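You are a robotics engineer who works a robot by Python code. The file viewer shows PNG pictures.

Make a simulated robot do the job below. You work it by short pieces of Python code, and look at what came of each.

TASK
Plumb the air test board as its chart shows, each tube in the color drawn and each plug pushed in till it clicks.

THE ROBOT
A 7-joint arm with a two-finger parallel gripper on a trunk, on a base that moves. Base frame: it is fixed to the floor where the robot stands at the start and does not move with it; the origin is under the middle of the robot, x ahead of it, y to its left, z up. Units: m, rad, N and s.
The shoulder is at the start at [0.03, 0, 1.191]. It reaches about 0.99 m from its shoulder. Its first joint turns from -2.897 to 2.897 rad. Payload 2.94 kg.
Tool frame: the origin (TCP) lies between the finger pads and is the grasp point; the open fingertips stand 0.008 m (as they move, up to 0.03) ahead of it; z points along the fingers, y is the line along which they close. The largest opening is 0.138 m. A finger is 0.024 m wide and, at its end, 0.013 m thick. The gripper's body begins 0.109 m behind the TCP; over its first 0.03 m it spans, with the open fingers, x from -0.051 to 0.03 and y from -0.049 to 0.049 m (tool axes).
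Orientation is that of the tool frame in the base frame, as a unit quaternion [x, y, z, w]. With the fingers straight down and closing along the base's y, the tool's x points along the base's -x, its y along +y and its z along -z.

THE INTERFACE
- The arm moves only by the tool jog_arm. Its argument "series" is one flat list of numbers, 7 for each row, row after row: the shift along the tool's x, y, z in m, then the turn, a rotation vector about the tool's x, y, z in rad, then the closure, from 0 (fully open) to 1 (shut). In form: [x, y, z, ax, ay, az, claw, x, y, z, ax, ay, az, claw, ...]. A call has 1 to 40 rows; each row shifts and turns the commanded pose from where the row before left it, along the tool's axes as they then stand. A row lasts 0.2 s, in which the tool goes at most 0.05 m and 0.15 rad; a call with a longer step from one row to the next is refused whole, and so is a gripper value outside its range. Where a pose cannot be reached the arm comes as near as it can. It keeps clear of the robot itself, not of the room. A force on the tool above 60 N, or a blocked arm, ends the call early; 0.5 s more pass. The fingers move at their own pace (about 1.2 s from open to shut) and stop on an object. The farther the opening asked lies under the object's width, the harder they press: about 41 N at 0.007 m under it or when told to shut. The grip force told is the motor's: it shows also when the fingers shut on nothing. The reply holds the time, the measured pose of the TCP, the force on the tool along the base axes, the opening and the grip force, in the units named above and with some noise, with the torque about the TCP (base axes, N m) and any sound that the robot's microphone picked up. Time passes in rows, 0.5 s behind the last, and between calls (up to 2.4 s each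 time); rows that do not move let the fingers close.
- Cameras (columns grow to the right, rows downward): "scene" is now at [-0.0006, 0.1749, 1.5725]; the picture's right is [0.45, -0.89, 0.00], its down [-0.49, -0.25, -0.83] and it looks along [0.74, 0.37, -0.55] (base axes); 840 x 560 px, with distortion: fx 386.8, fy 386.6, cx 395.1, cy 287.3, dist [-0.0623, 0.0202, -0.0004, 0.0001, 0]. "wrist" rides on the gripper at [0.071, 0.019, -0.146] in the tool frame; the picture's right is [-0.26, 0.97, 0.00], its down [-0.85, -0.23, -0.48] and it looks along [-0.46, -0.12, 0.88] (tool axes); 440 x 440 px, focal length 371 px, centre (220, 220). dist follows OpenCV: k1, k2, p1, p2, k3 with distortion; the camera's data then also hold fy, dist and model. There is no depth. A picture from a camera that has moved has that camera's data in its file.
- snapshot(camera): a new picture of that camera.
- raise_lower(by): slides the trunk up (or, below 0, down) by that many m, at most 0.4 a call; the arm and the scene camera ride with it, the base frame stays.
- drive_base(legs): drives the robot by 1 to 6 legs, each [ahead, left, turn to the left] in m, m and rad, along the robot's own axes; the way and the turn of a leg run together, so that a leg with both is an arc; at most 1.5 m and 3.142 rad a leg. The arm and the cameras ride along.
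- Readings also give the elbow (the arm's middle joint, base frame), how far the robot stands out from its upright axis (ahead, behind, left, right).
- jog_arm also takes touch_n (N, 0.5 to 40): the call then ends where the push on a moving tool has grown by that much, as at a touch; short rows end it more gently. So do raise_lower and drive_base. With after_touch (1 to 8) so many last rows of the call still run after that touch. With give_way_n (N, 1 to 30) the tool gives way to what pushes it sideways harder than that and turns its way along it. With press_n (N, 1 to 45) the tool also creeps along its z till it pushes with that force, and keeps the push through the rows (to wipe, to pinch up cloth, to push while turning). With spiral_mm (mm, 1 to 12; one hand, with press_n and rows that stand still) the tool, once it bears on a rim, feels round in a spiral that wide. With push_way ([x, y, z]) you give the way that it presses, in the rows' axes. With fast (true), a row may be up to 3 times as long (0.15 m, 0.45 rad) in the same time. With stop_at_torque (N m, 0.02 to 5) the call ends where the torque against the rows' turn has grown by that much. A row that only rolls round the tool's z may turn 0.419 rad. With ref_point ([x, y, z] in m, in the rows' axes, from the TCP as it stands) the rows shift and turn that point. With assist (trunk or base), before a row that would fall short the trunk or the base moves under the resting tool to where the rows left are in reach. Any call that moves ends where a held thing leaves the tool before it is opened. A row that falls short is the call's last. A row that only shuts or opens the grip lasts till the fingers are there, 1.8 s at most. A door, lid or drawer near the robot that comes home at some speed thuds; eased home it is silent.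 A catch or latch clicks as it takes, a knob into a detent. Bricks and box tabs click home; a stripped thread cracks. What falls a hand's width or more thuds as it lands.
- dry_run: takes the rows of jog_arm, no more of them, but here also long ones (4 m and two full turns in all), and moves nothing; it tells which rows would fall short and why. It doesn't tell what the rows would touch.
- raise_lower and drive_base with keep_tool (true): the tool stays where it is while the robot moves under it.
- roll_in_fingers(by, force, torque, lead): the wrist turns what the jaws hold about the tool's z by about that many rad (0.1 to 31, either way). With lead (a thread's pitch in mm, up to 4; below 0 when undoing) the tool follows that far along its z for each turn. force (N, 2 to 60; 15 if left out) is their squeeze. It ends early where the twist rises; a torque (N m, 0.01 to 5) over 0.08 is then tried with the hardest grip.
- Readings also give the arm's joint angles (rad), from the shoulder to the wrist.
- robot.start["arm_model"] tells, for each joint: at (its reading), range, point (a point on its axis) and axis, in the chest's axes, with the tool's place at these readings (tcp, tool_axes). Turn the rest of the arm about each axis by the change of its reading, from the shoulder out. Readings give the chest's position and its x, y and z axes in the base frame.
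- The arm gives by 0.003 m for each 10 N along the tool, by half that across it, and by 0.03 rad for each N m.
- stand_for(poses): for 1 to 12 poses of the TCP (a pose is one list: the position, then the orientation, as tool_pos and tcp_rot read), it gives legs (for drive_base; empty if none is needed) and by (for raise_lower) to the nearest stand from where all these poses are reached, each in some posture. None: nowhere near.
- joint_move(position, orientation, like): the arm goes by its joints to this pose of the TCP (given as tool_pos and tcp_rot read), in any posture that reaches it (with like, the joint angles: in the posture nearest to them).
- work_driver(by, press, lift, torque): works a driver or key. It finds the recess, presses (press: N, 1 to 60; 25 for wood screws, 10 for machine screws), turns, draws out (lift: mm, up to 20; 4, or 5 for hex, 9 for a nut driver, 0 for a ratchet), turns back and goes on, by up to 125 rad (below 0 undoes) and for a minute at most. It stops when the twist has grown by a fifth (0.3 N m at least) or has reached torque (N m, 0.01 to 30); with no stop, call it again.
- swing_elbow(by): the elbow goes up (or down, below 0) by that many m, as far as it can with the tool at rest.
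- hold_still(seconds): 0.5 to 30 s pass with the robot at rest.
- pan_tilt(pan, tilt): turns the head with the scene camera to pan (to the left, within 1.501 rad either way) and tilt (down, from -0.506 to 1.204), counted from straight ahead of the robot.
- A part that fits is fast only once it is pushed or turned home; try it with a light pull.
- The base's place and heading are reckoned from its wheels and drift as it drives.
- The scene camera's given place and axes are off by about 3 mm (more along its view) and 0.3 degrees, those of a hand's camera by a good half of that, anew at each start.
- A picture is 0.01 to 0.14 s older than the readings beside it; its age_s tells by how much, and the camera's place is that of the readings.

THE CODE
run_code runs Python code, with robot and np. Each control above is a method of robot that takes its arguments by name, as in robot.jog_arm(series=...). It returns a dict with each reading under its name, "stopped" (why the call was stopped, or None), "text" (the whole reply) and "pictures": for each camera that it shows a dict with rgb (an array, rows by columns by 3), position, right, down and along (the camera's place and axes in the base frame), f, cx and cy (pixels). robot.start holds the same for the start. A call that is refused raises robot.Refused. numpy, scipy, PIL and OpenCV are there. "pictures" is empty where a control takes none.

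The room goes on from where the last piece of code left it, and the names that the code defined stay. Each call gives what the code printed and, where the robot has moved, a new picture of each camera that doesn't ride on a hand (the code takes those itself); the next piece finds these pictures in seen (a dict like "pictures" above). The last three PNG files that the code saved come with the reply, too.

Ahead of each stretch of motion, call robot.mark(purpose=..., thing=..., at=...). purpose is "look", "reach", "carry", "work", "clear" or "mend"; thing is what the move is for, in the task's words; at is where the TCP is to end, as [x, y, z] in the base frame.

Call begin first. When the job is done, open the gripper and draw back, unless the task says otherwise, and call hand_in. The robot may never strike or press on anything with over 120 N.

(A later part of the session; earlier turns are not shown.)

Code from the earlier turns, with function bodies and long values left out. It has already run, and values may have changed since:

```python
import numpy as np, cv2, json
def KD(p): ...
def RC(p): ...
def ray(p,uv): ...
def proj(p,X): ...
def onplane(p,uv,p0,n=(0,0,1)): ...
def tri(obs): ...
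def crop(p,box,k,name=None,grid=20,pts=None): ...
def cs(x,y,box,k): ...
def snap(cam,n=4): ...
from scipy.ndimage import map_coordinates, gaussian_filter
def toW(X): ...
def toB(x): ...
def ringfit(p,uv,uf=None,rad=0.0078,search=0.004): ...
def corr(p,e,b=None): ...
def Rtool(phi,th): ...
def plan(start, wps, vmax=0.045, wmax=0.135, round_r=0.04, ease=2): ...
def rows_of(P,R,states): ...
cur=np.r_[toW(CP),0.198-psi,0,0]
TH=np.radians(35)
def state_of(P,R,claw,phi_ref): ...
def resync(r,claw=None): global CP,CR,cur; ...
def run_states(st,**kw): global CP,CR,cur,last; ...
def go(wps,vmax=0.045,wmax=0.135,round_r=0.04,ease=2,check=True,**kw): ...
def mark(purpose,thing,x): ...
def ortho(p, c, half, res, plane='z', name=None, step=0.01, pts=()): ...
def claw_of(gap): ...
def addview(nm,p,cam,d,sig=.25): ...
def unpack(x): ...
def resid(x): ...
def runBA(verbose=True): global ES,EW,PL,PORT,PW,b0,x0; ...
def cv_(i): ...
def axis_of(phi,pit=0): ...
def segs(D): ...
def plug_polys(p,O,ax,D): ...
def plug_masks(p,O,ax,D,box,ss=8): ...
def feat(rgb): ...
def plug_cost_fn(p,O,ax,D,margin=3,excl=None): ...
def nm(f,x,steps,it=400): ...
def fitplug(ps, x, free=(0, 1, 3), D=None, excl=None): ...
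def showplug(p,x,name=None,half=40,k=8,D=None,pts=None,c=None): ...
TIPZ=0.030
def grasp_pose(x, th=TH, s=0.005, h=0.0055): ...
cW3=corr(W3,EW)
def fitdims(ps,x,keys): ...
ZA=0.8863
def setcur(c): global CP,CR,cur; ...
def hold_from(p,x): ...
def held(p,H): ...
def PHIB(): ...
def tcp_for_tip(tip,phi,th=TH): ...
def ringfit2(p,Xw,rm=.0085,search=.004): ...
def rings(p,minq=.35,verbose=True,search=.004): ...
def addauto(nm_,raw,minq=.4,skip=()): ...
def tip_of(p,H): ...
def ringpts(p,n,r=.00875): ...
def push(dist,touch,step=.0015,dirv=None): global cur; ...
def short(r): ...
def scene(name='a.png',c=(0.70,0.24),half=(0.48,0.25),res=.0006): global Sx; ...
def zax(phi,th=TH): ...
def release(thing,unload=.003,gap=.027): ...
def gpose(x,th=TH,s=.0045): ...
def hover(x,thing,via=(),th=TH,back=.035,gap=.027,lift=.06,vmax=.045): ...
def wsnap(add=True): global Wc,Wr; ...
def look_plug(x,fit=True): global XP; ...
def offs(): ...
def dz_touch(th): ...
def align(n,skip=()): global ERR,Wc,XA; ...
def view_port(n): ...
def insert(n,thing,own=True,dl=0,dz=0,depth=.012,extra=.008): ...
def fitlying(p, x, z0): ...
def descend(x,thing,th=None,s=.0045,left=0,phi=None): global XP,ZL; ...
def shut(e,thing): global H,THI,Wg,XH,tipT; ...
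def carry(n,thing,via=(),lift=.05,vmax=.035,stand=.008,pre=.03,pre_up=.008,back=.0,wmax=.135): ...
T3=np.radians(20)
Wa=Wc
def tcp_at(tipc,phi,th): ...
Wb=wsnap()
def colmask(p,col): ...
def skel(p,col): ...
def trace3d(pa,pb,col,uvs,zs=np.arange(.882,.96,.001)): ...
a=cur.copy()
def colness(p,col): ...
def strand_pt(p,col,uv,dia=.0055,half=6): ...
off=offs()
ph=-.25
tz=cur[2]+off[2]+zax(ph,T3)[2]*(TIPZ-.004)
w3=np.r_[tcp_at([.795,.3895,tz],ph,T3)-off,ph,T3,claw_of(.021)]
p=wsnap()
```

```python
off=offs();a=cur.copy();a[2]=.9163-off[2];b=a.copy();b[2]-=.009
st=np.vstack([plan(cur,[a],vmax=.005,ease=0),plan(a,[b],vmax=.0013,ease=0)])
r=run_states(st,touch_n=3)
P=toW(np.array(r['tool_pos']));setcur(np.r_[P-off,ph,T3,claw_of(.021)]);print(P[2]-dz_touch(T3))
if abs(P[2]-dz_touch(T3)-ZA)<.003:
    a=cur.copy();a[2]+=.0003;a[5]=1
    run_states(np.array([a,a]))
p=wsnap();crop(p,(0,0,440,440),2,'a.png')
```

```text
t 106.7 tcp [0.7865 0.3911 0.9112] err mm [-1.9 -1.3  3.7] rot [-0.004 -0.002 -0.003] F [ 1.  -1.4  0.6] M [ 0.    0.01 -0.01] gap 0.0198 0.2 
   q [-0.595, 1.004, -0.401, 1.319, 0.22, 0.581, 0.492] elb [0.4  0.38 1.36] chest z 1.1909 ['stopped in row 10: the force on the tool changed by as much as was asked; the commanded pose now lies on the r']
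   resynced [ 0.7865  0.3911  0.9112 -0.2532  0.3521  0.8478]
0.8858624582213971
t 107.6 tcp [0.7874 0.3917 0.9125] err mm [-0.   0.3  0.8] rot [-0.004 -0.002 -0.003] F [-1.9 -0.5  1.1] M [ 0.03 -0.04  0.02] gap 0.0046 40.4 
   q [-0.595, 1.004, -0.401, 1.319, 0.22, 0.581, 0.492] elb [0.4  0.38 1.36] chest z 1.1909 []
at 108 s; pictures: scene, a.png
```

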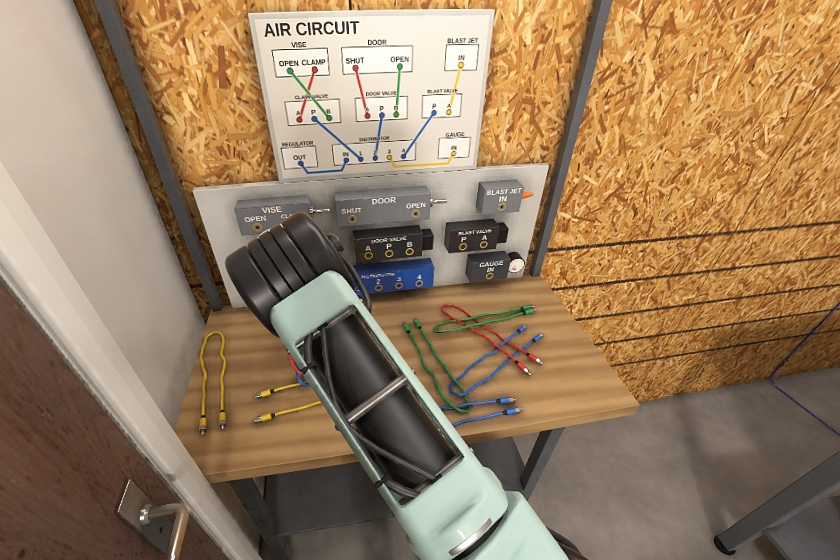

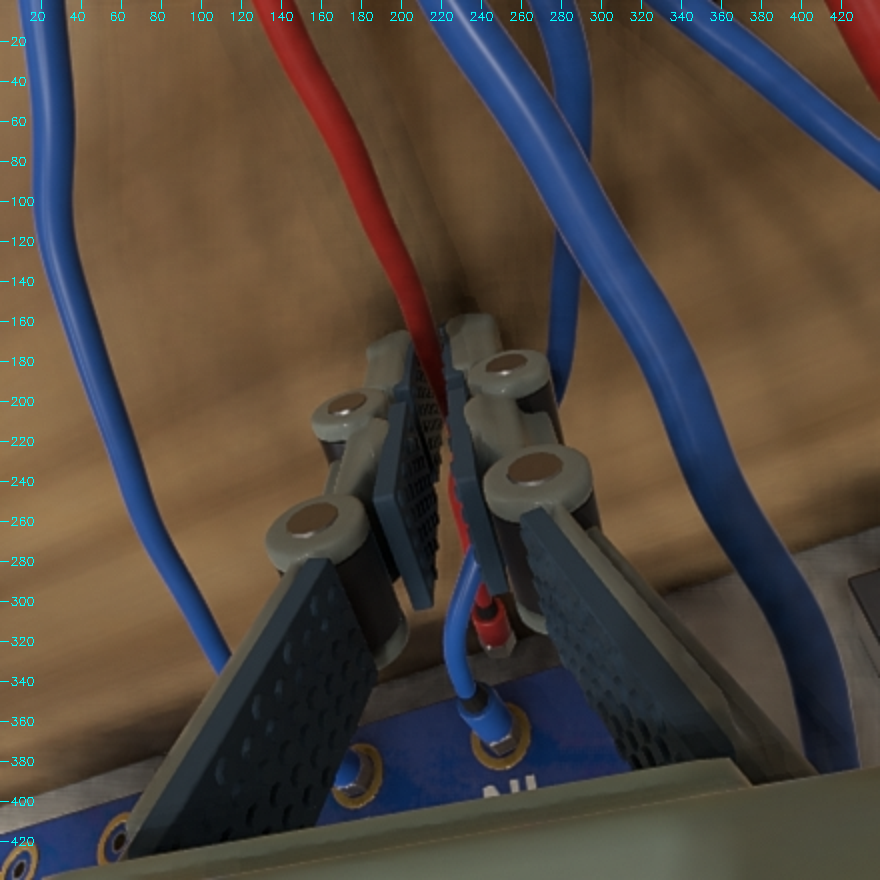

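```python
off=offs()
def tw(c,phi,th,claw=1): return np.r_[tcp_at(c,phi,th)-off,phi,th,claw]
mark('carry','red tube end, out onto free bench',tw([.745,.33,.925],-1.0,T3))
go([tw([.775,.378,.893],-.4,T3),tw([.728,.375,.905],-.45,T3),tw([.73,.37,1.03],-.5,np.radians(27)),tw([.742,.335,1.03],-1.0,np.radians(27))],vmax=.02,wmax=.1,round_r=.025)
p=wsnap();crop(p,(0,0,440,440),2,'a.png');scene('b.png')
```

```text
t 112.1 tcp [0.7357 0.345  1.0525] err mm [0.  0.4 0.1] rot [-0.004 -0.001 -0.002] F [ 1.  -0.5 -1.1] M [-0.   -0.01  0.01] gap 0.0046 41.0 
   q [-0.909, 0.897, -0.84, 1.342, 0.192, 0.986, 1.234] elb [0.33 0.43 1.4 ] chest z 1.1909 []
at 113 s; pictures: scene, a.png, b.png
```

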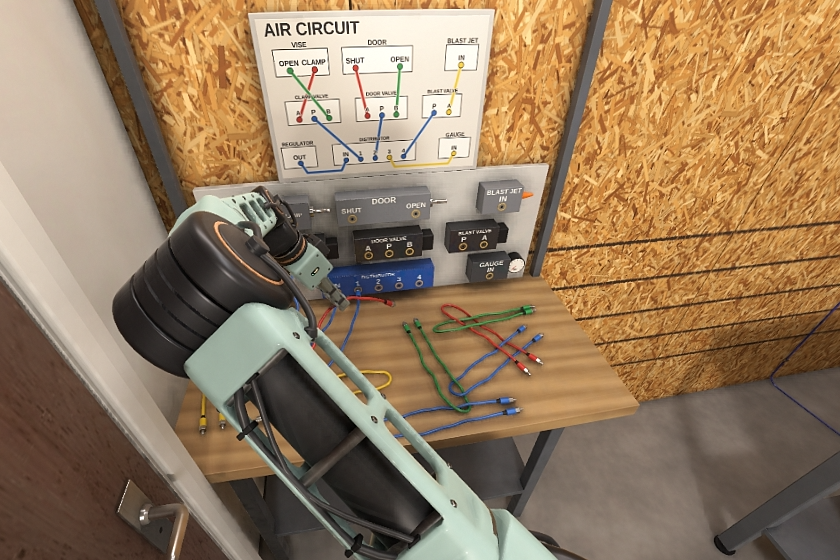

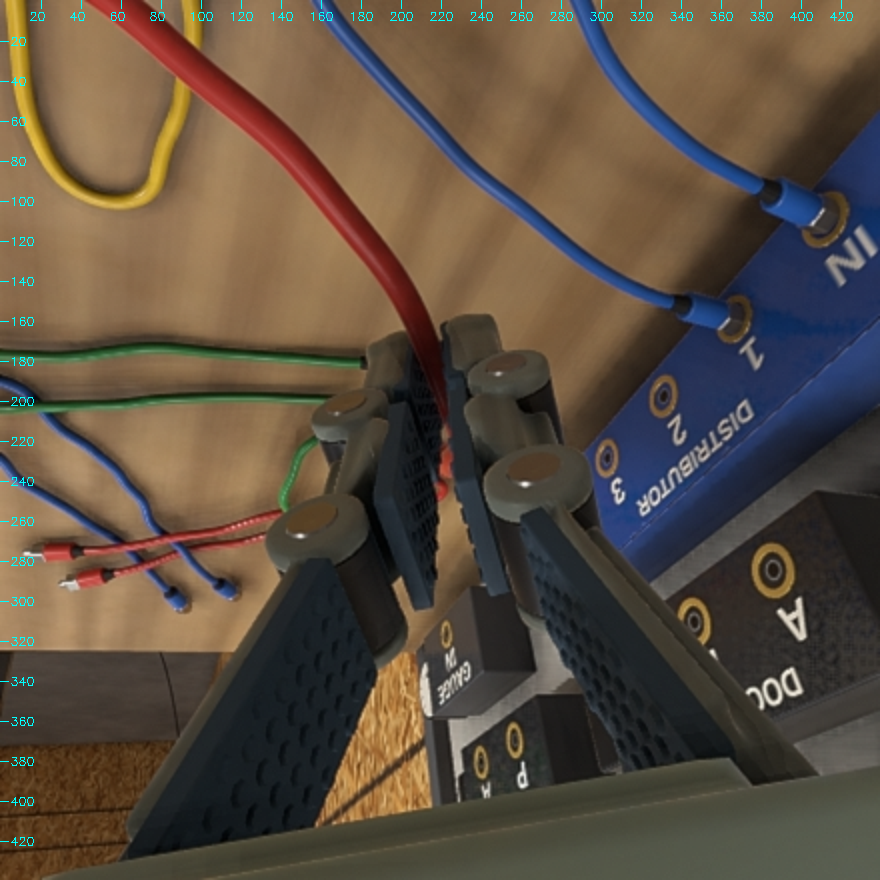

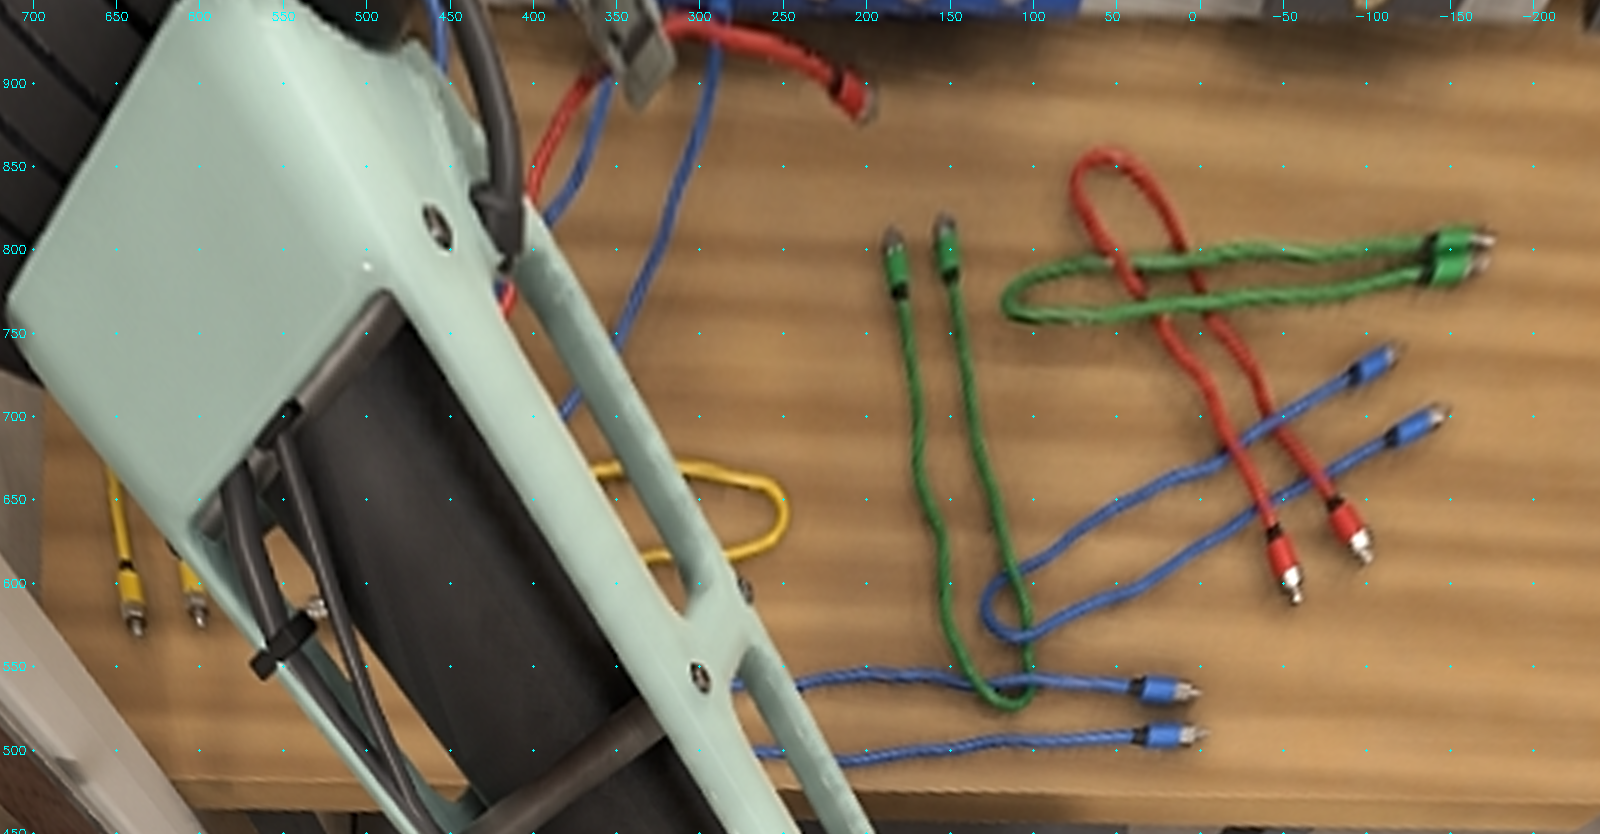

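```python
w=tw([.745,.322,.905],-1.0,np.radians(27))
go([w],vmax=.025)
b=cur.copy();b[5]=claw_of(.027)
run_states(np.array([b,b]))
p=wsnap();crop(p,(0,0,440,440),2,'a.png');scene('b.png')
XP,c=fitlying(p,[.805,.228,ZA,-1.0,-.1],ZA);print(XP,c);showplug(p,XP,'c.png',half=45)
```

```text
t 114.7 tcp [0.7388 0.3305 0.9272] err mm [ 0.2 -1.1 -0.2] rot [-0.004 -0.001 -0.002] F [ 1.4 -0.3  0.6] M [-0.03 -0.01  0.03] gap 0.0046 40.9 
   q [-0.852, 1.072, -0.75, 1.395, 0.25, 0.763, 1.265] elb [0.37 0.44 1.34] chest z 1.1909 []
t 115.6 tcp [0.7386 0.3305 0.9272] err mm [-0.1 -1.1 -0.2] rot [-0.004 -0.001 -0.002] F [-0.5  0.2  0.4] M [ 0.01  0.03 -0.06] gap 0.0268 0.0 
   q [-0.852, 1.072, -0.75, 1.396, 0.25, 0.763, 1.265] elb [0.37 0.44 1.34] chest z 1.1909 ['mean force: [-0.38, -0.02, 0.19]']
[ 0.801   0.2411  0.8863 -1.2701  1.3987] 0.3568206069633732
at 118 s; pictures: scene, a.png, b.png, c.png
```

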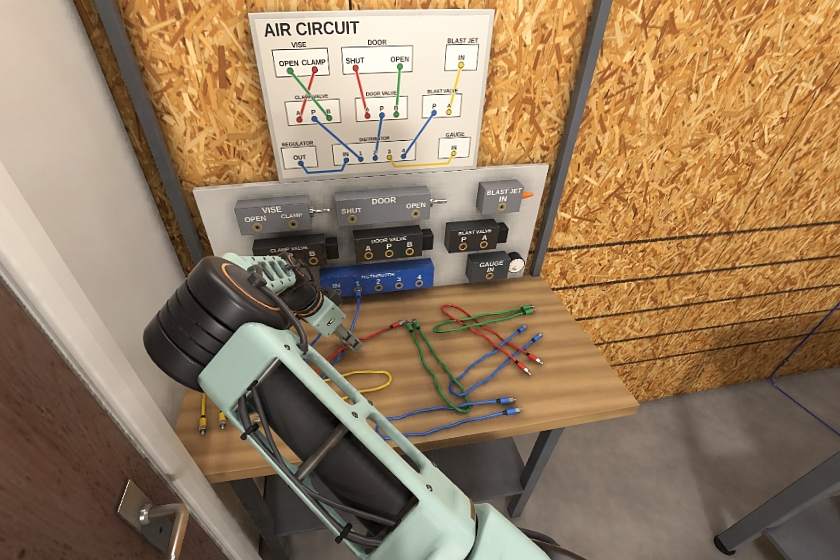

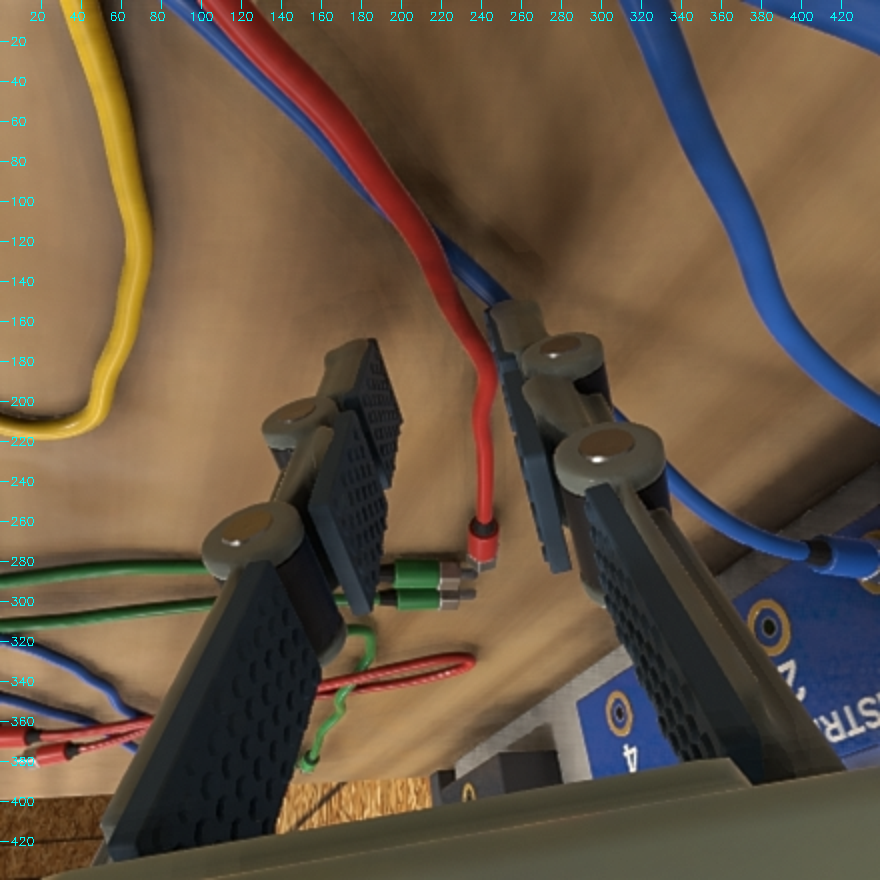

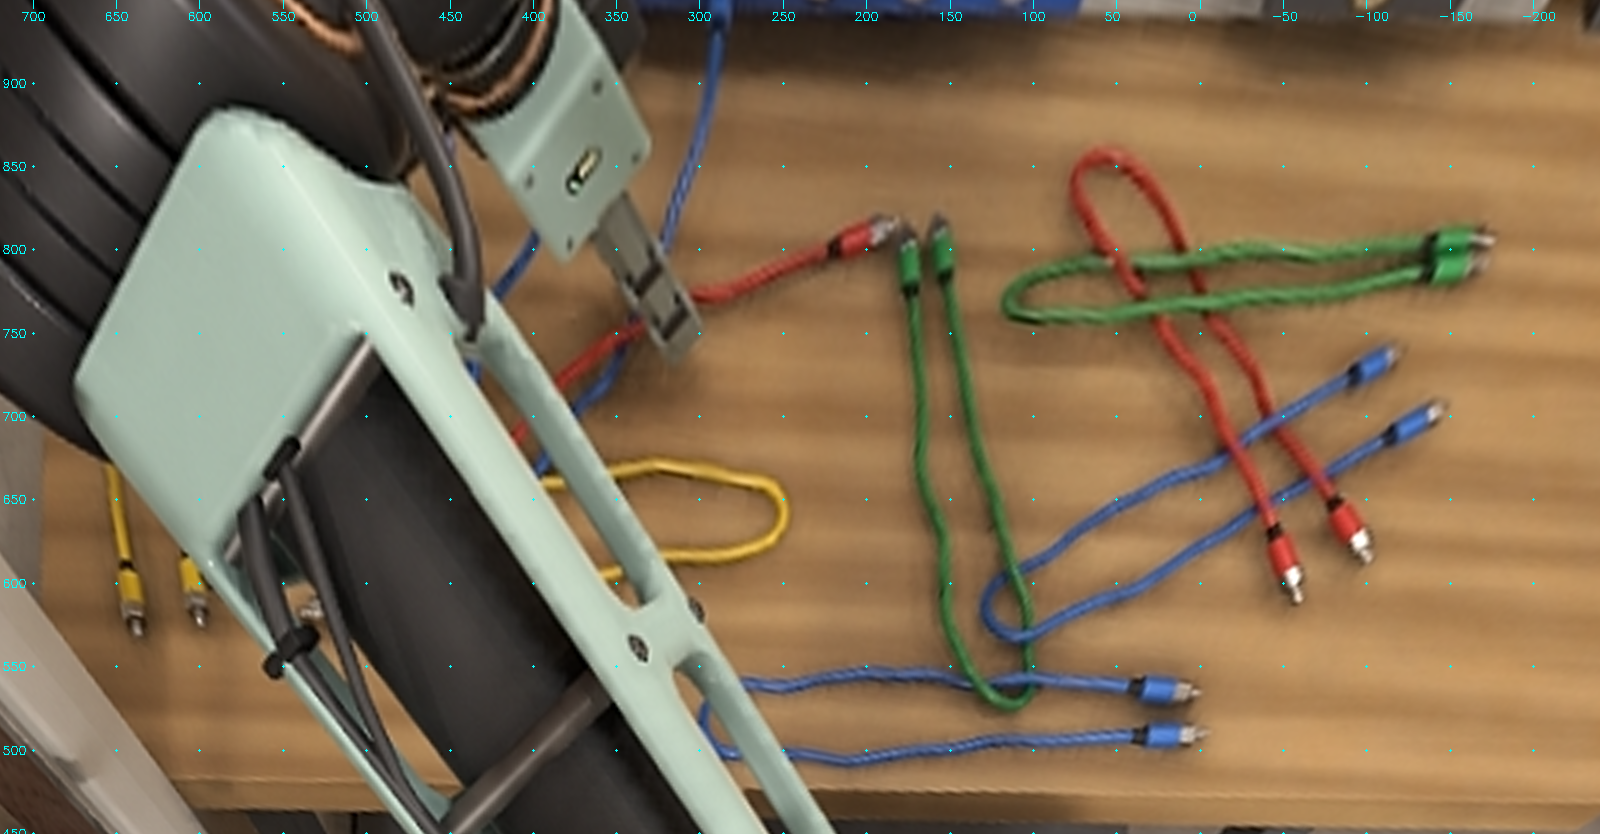

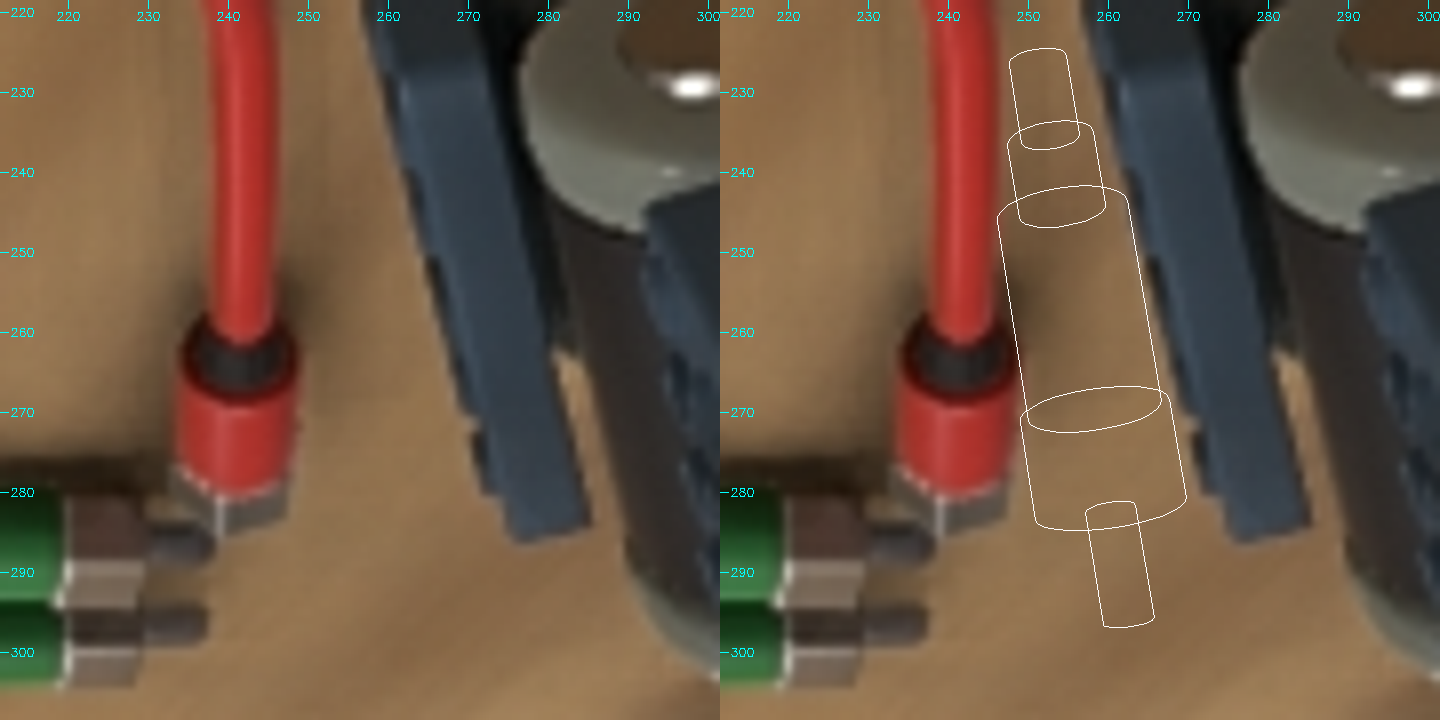

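```python
def look_plug(x,fit=True):
    global XP
    p=wsnap();x=np.array(x,float);best=None
    for du,dl in [(0,0),(.004,0),(-.004,0),(0,.004),(0,-.004)]:
        xx,c=fitplug([p],x+[du,dl,0,0,0])
        if best is None or c<best[1]: best=(xx,c)
        if du==0 and dl==0 and c<.45: break
    XP,c=fitlying(p,best[0],ZA);print('plug',XP,'cost %.2f'%c,'moved mm',((XP-x)[:2]*1e3).round(1))
    showplug(p,XP,'b.png',half=45);crop(p,(0,0,440,440),2,'a.png')
    return XP
XP,c=fitplug([p],[.802,.216,ZA,-1.15,0]);print(XP,c)
G=gpose(XP);mark('reach','red tube, second plug',G)
a=cur.copy();a[:3]+=[.012,-.02,.025]
go([a,np.r_[G-zax(XP[3])*.035,XP[3],TH,claw_of(.025)]],vmax=.03)
XP=look_plug(XP)
```

```text
[ 0.8018  0.2135  0.8863 -1.2167  0.    ] 0.3765946570961544
t 120.8 tcp [0.7937 0.2348 0.9385] err mm [-0.2 -0.2 -0.8] rot [-0.     0.002  0.002] F [-1.  -1.  -0.4] M [-0.01  0.   -0.03] gap 0.0247 0.0 
   q [-0.7, 1.237, -0.864, 1.134, 0.239, 0.923, 1.396] elb [0.41 0.41 1.29] chest z 1.1908 []
plug [ 0.801   0.2182  0.8908 -1.1732 -0.1619] cost 0.50 moved mm [-0.8  4.8]
at 121 s; pictures: scene, b.png, a.png
```

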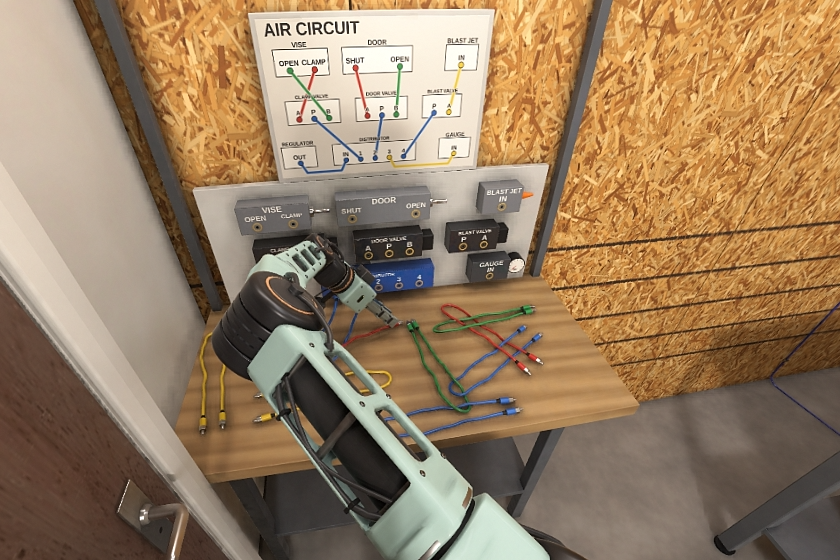

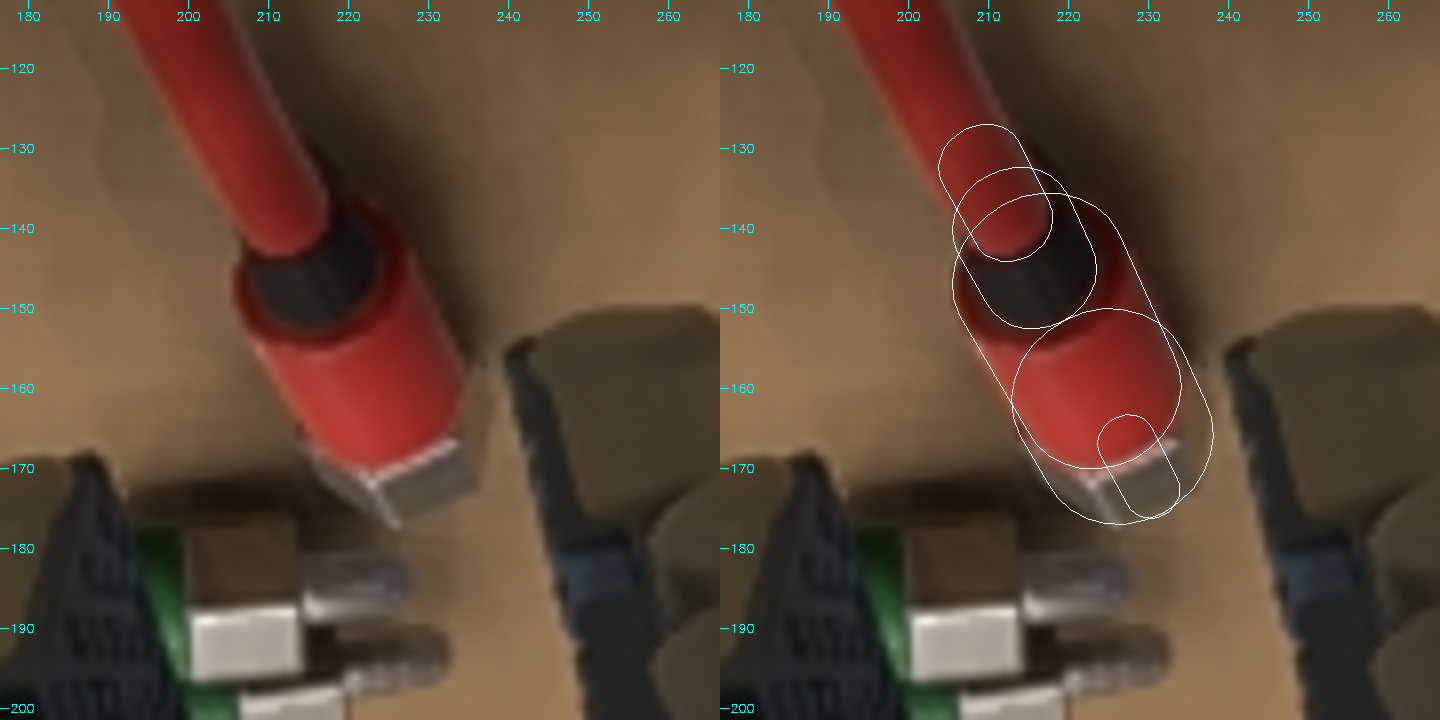

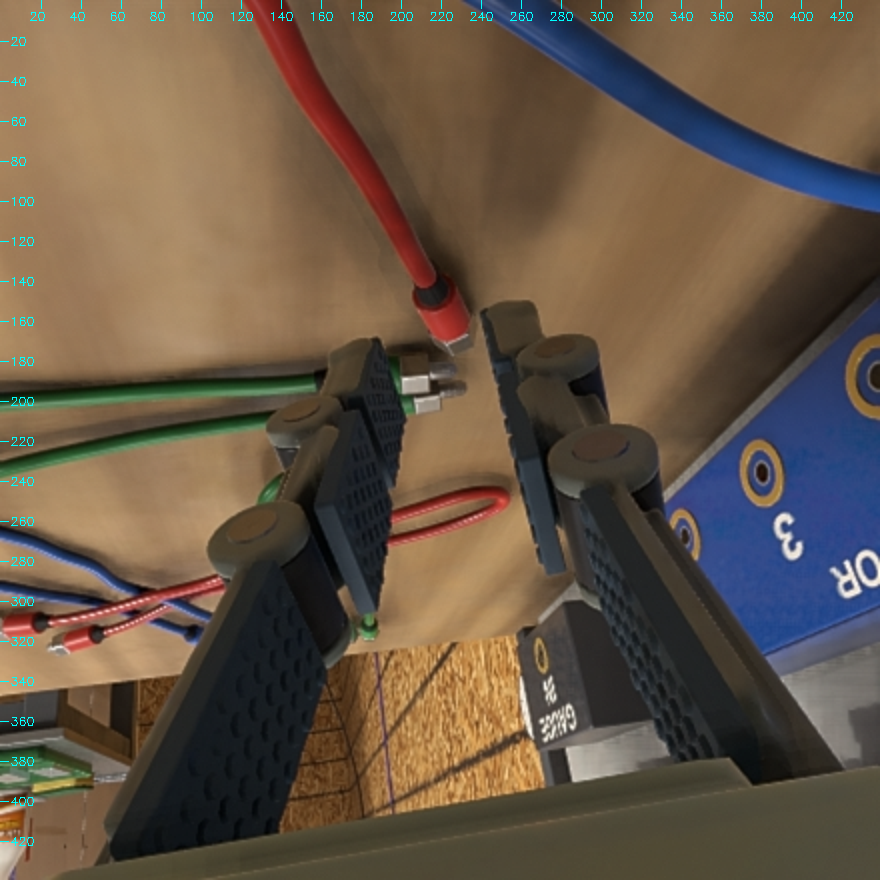

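```python
ok,e=descend(XP,'red tube, second plug',th=np.radians(29),s=.0035)
if ok and shut(e,'red tube, second plug'):
    carry('VC','red tube plug to vise CLAMP',lift=.07,back=.015,via=[[.79,.33,1.11,-.45]])
```

```text
t 124.4 tcp [0.8002 0.2191 0.9126] err mm [-0.7  0.2  5.5] rot [-0.004 -0.002 -0.001] F [0.5 0.4 0.2] M [-0.03  0.02 -0.02] gap 0.0247 0.0 
   q [-0.6, 1.223, -0.777, 1.136, 0.281, 0.86, 1.281] elb [0.43 0.39 1.29] chest z 1.1908 ['stopped in row 12: the force on the tool changed by as much as was asked; the commanded pose now lies on the r']
   resynced [ 0.8002  0.2191  0.9126 -1.1744  0.5108  0.8188]
   touch True plug axis z by touch 0.8875
   plug [ 0.7997  0.2198  0.8923 -1.1675 -0.1715] cost 0.58 want shift (along,left) mm [-1.4 -0.2] yaw diff 0.006
t 125.3 tcp [0.8002 0.2191 0.9126] err mm [-0.2 -0.2 -1.1] rot [-0.004 -0.002 -0.001] F [-0.1  0.8 -0.5] M [-0.01 -0.03  0.  ] gap 0.0124 40.7 
   q [-0.6, 1.222, -0.777, 1.136, 0.281, 0.86, 1.281] elb [0.43 0.39 1.29] chest z 1.1908 []
   held [ 0.7986  0.2194  0.8923 -1.1732 -0.1715] cost 0.86 free pitch -0.153 tip in tool [-0.0189 -0.0014  0.0413]
t 128.8 tcp [0.8601 0.4277 1.1647] err mm [ 1.   0.4 -1.2] rot [ 0.003  0.003 -0.005] F [ 0.1 -0.4 -0.4] M [ 0.   -0.03  0.03] gap 0.0124 40.6 
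   q [-0.628, 0.731, -0.438, 1.173, 0.077, 0.648, 0.353] elb [0.35 0.36 1.44] chest z 1.1909 []
   ring VO d(l,z) mm [-0.1 -0.1] q 1.00 r 8.83 w 3.50
   ring DS d(l,z) mm [0.7 0.3] q 1.00 r 8.85 w 3.73
   ring CP d(l,z) mm [-0.1 -0.1] q 0.67 r 8.85 w 4.47
   ring CB d(l,z) mm [0.1 0.1] q 0.74 r 8.71 w 4.83
   ring IN d(l,z) mm [0.2 0.8] q 0.39 r 8.79 w 3.99
rms 0.31 ew [-0.0004  0.0001  0.0023 -0.0006  0.0029  0.0002] 
plane [ 0.9042  0.017  -0.0012] [0.001  0.0019 0.002 ] rows [0.9342 1.0394 1.1444] [0.0016 0.0015 0.0014]
   own ring d(l,z) [0.  0.2] q 0.25 r 8.76
   port-tip (ahead,left,up) mm [ 8.4 -2.  -0.3] yaw,pitch [-0.004 -0.004] | refit in hand d [ 0.   0.  -0.2] 0.003 cost 0.69
at 129 s; pictures: scene, c.png, b.png, a.png
```

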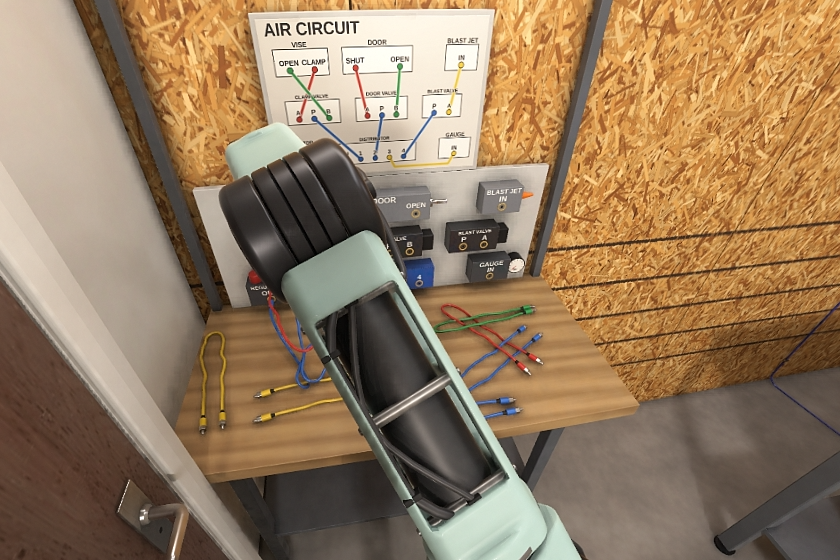

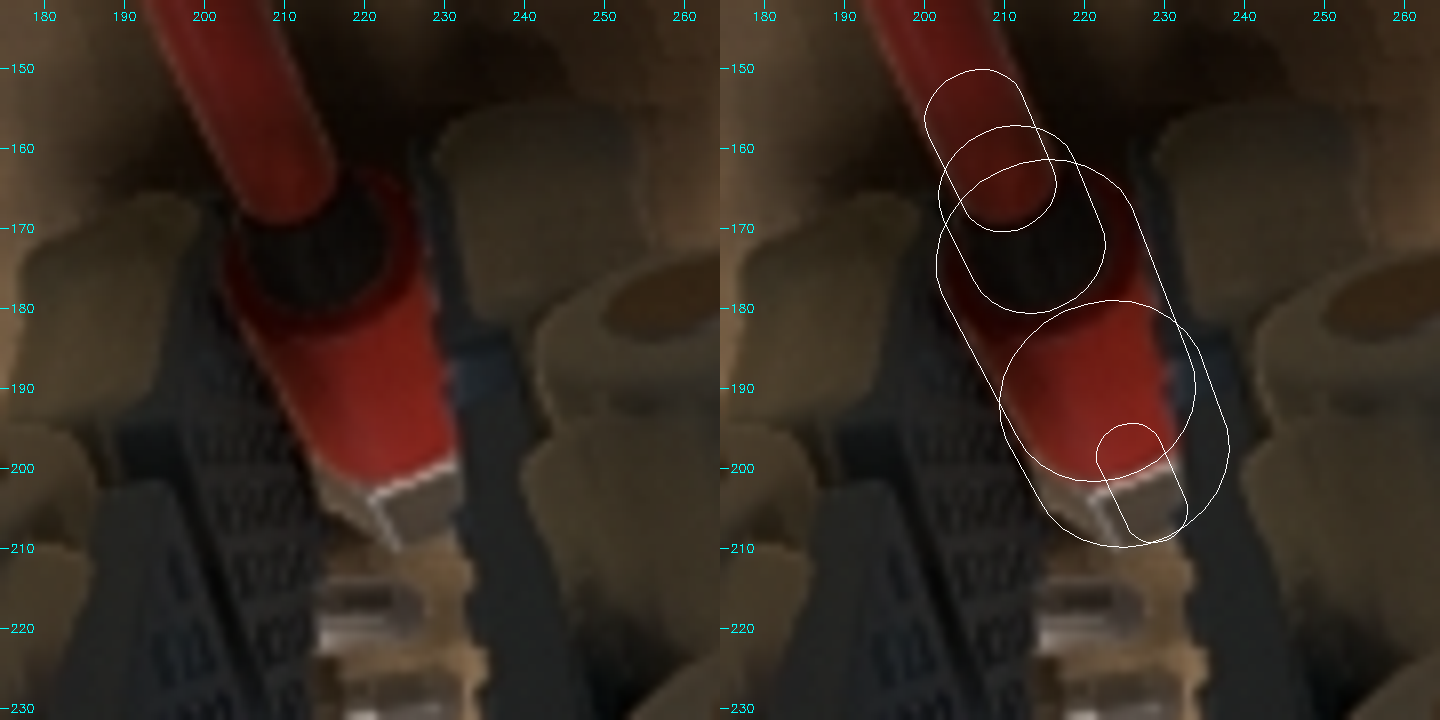

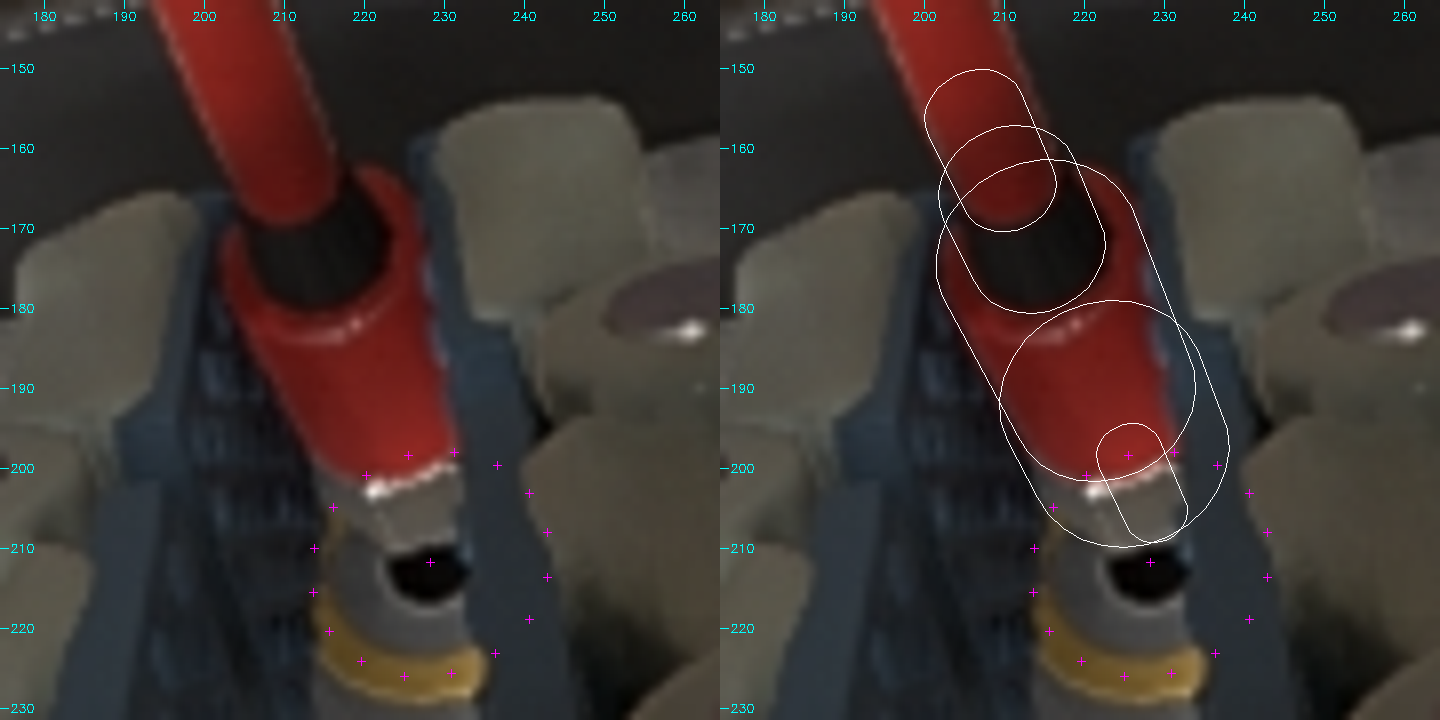

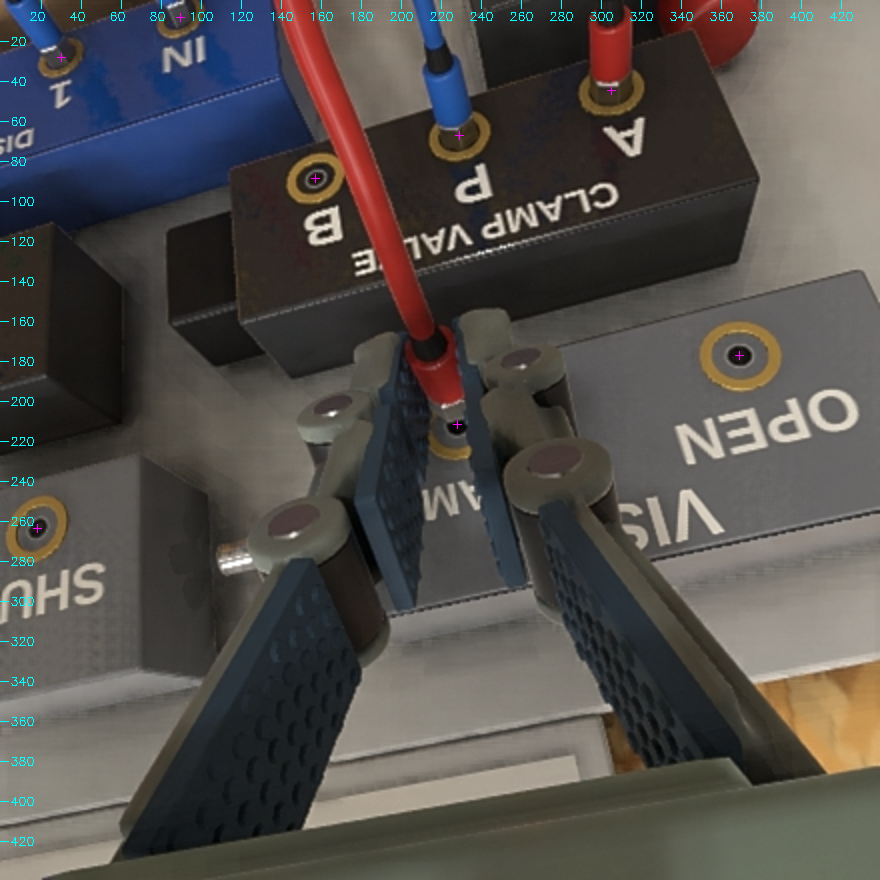

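```python
ok=insert('VC','red plug in vise CLAMP');print(ok)
scene()
```

```text
correcting (left,up) mm [-2.  -0.7]
t 130.9 tcp [0.8707 0.4252 1.1643] err mm [-2.8  0.2 -0.8] rot [0.005 0.006 0.004] F [-4.9  0.9 -0.2] M [-0.    0.12  0.03] gap 0.0124 40.7 
   q [-0.592, 0.761, -0.415, 1.112, 0.089, 0.672, 0.325] elb [0.36 0.35 1.43] chest z 1.1895 []
   depth mm 2.1
t 132.7 tcp [0.8781 0.4256 1.1647] err mm [-9.4  0.8 -0.4] rot [ 0.     0.021 -0.002] F [-19.7   0.2   0.9] M [-0.    0.42 -0.07] gap 0.0124 40.9 
   q [-0.567, 0.803, -0.405, 1.03, 0.098, 0.73, 0.321] elb [0.37 0.35 1.42] chest z 1.1923 ['heard: snap']
   resynced [ 0.8781  0.4256  1.1647 -0.0194  0.6568  1.    ]
   depth mm 9.6
t 134.0 tcp [0.8775 0.4249 1.1638] err mm [ 4.1 -0.2 -1.3] rot [ 0.004 -0.005  0.004] F [ 6.2  1.4 -1.3] M [ 0.06 -0.1   0.09] gap 0.0124 40.4 
   q [-0.588, 0.77, -0.415, 1.098, 0.086, 0.667, 0.328] elb [0.37 0.35 1.43] chest z 1.1908 ['mean force: [5.6, 2.42, -2.11]']
   pull 6.0 N, came back 0.5 mm
True
at 134 s; pictures: scene, b.png, a.png
```

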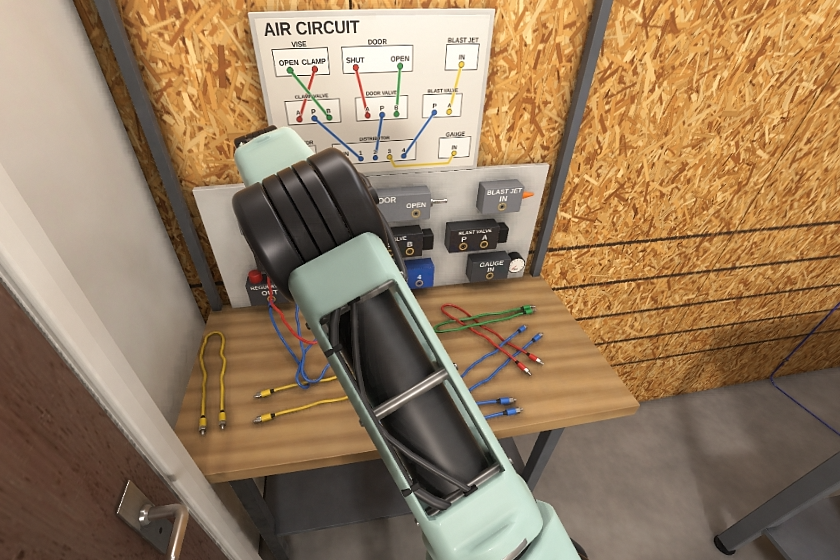

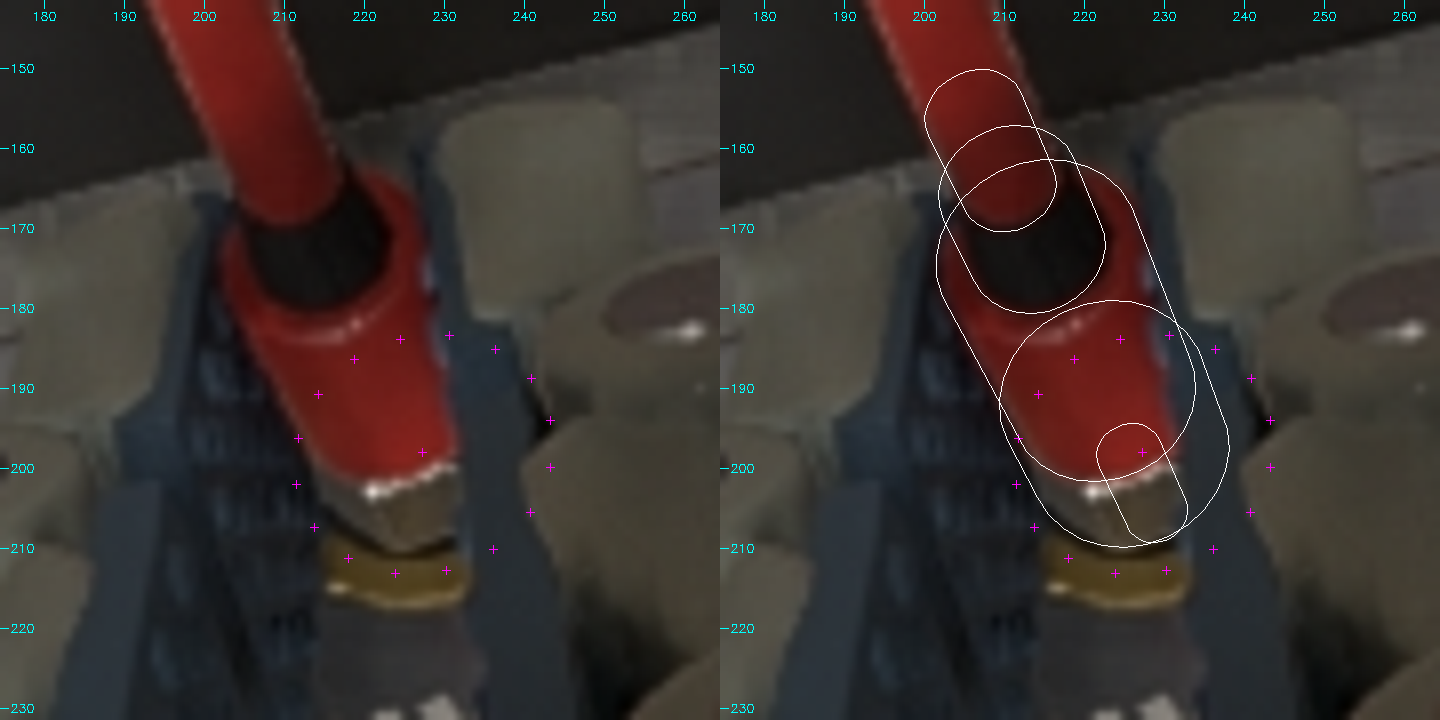

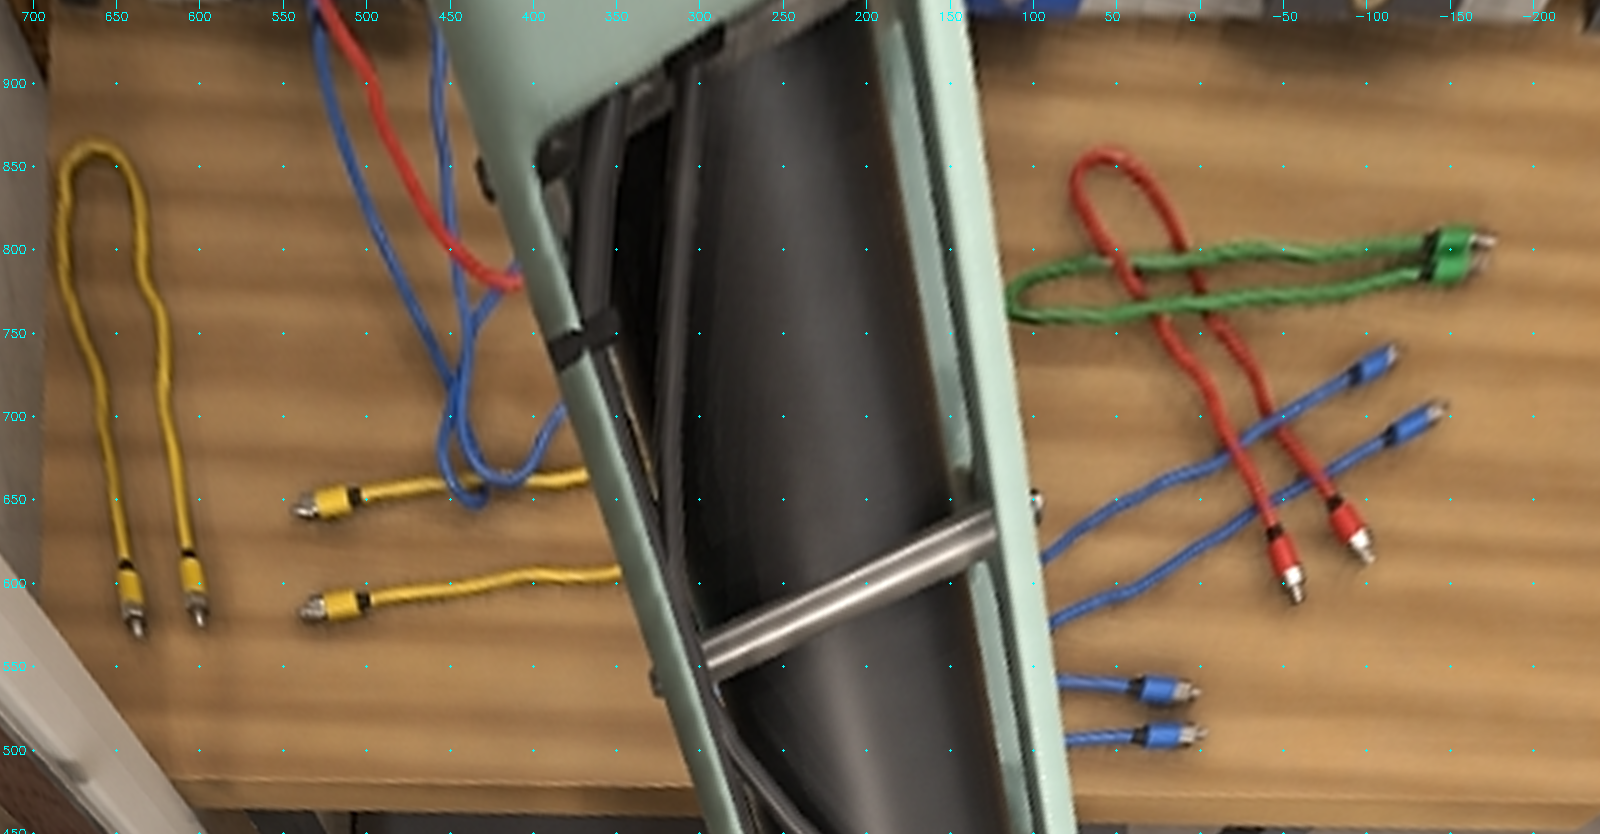

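```python
release('red plug in vise CLAMP',unload=.003,gap=.024)
XP=hover(np.array([.778,.175,ZA,.05,0]),'green tube for clamp valve B',gap=.018,lift=.06,via=[[.78,.26,1.17,0,TH]],back=.05)
ortho(Wc,[.78,.165,ZA],.06,.00015,name='c.png')
```

```text
t 134.7 tcp [0.8776 0.4254 1.1643] err mm [ 1.1  0.4 -0.8] rot [ 0.004 -0.005  0.004] F [-0.5  0.  -0.2] M [ 0.03 -0.02 -0.01] gap 0.0239 0.0 
   q [-0.586, 0.773, -0.415, 1.091, 0.087, 0.67, 0.328] elb [0.37 0.35 1.43] chest z 1.1909 []
t 137.6 tcp [0.747  0.1724 0.9496] err mm [ 0.5 -1.  -2. ] rot [-0.001  0.001  0.002] F [ 0.5 -0.2 -0.2] M [ 0.01 -0.03  0.  ] gap 0.018 0.1 
   q [0.253, 0.682, 0.201, 1.911, 0.304, -0.045, -0.51] elb [0.37 0.15 1.45] chest z 1.1909 []
plug [0.7781 0.1719 0.8863 0.0989 0.    ] cost 0.48 moved mm [ 0.1 -3.1]
at 138 s; pictures: scene, b.png, a.png, c.png
```

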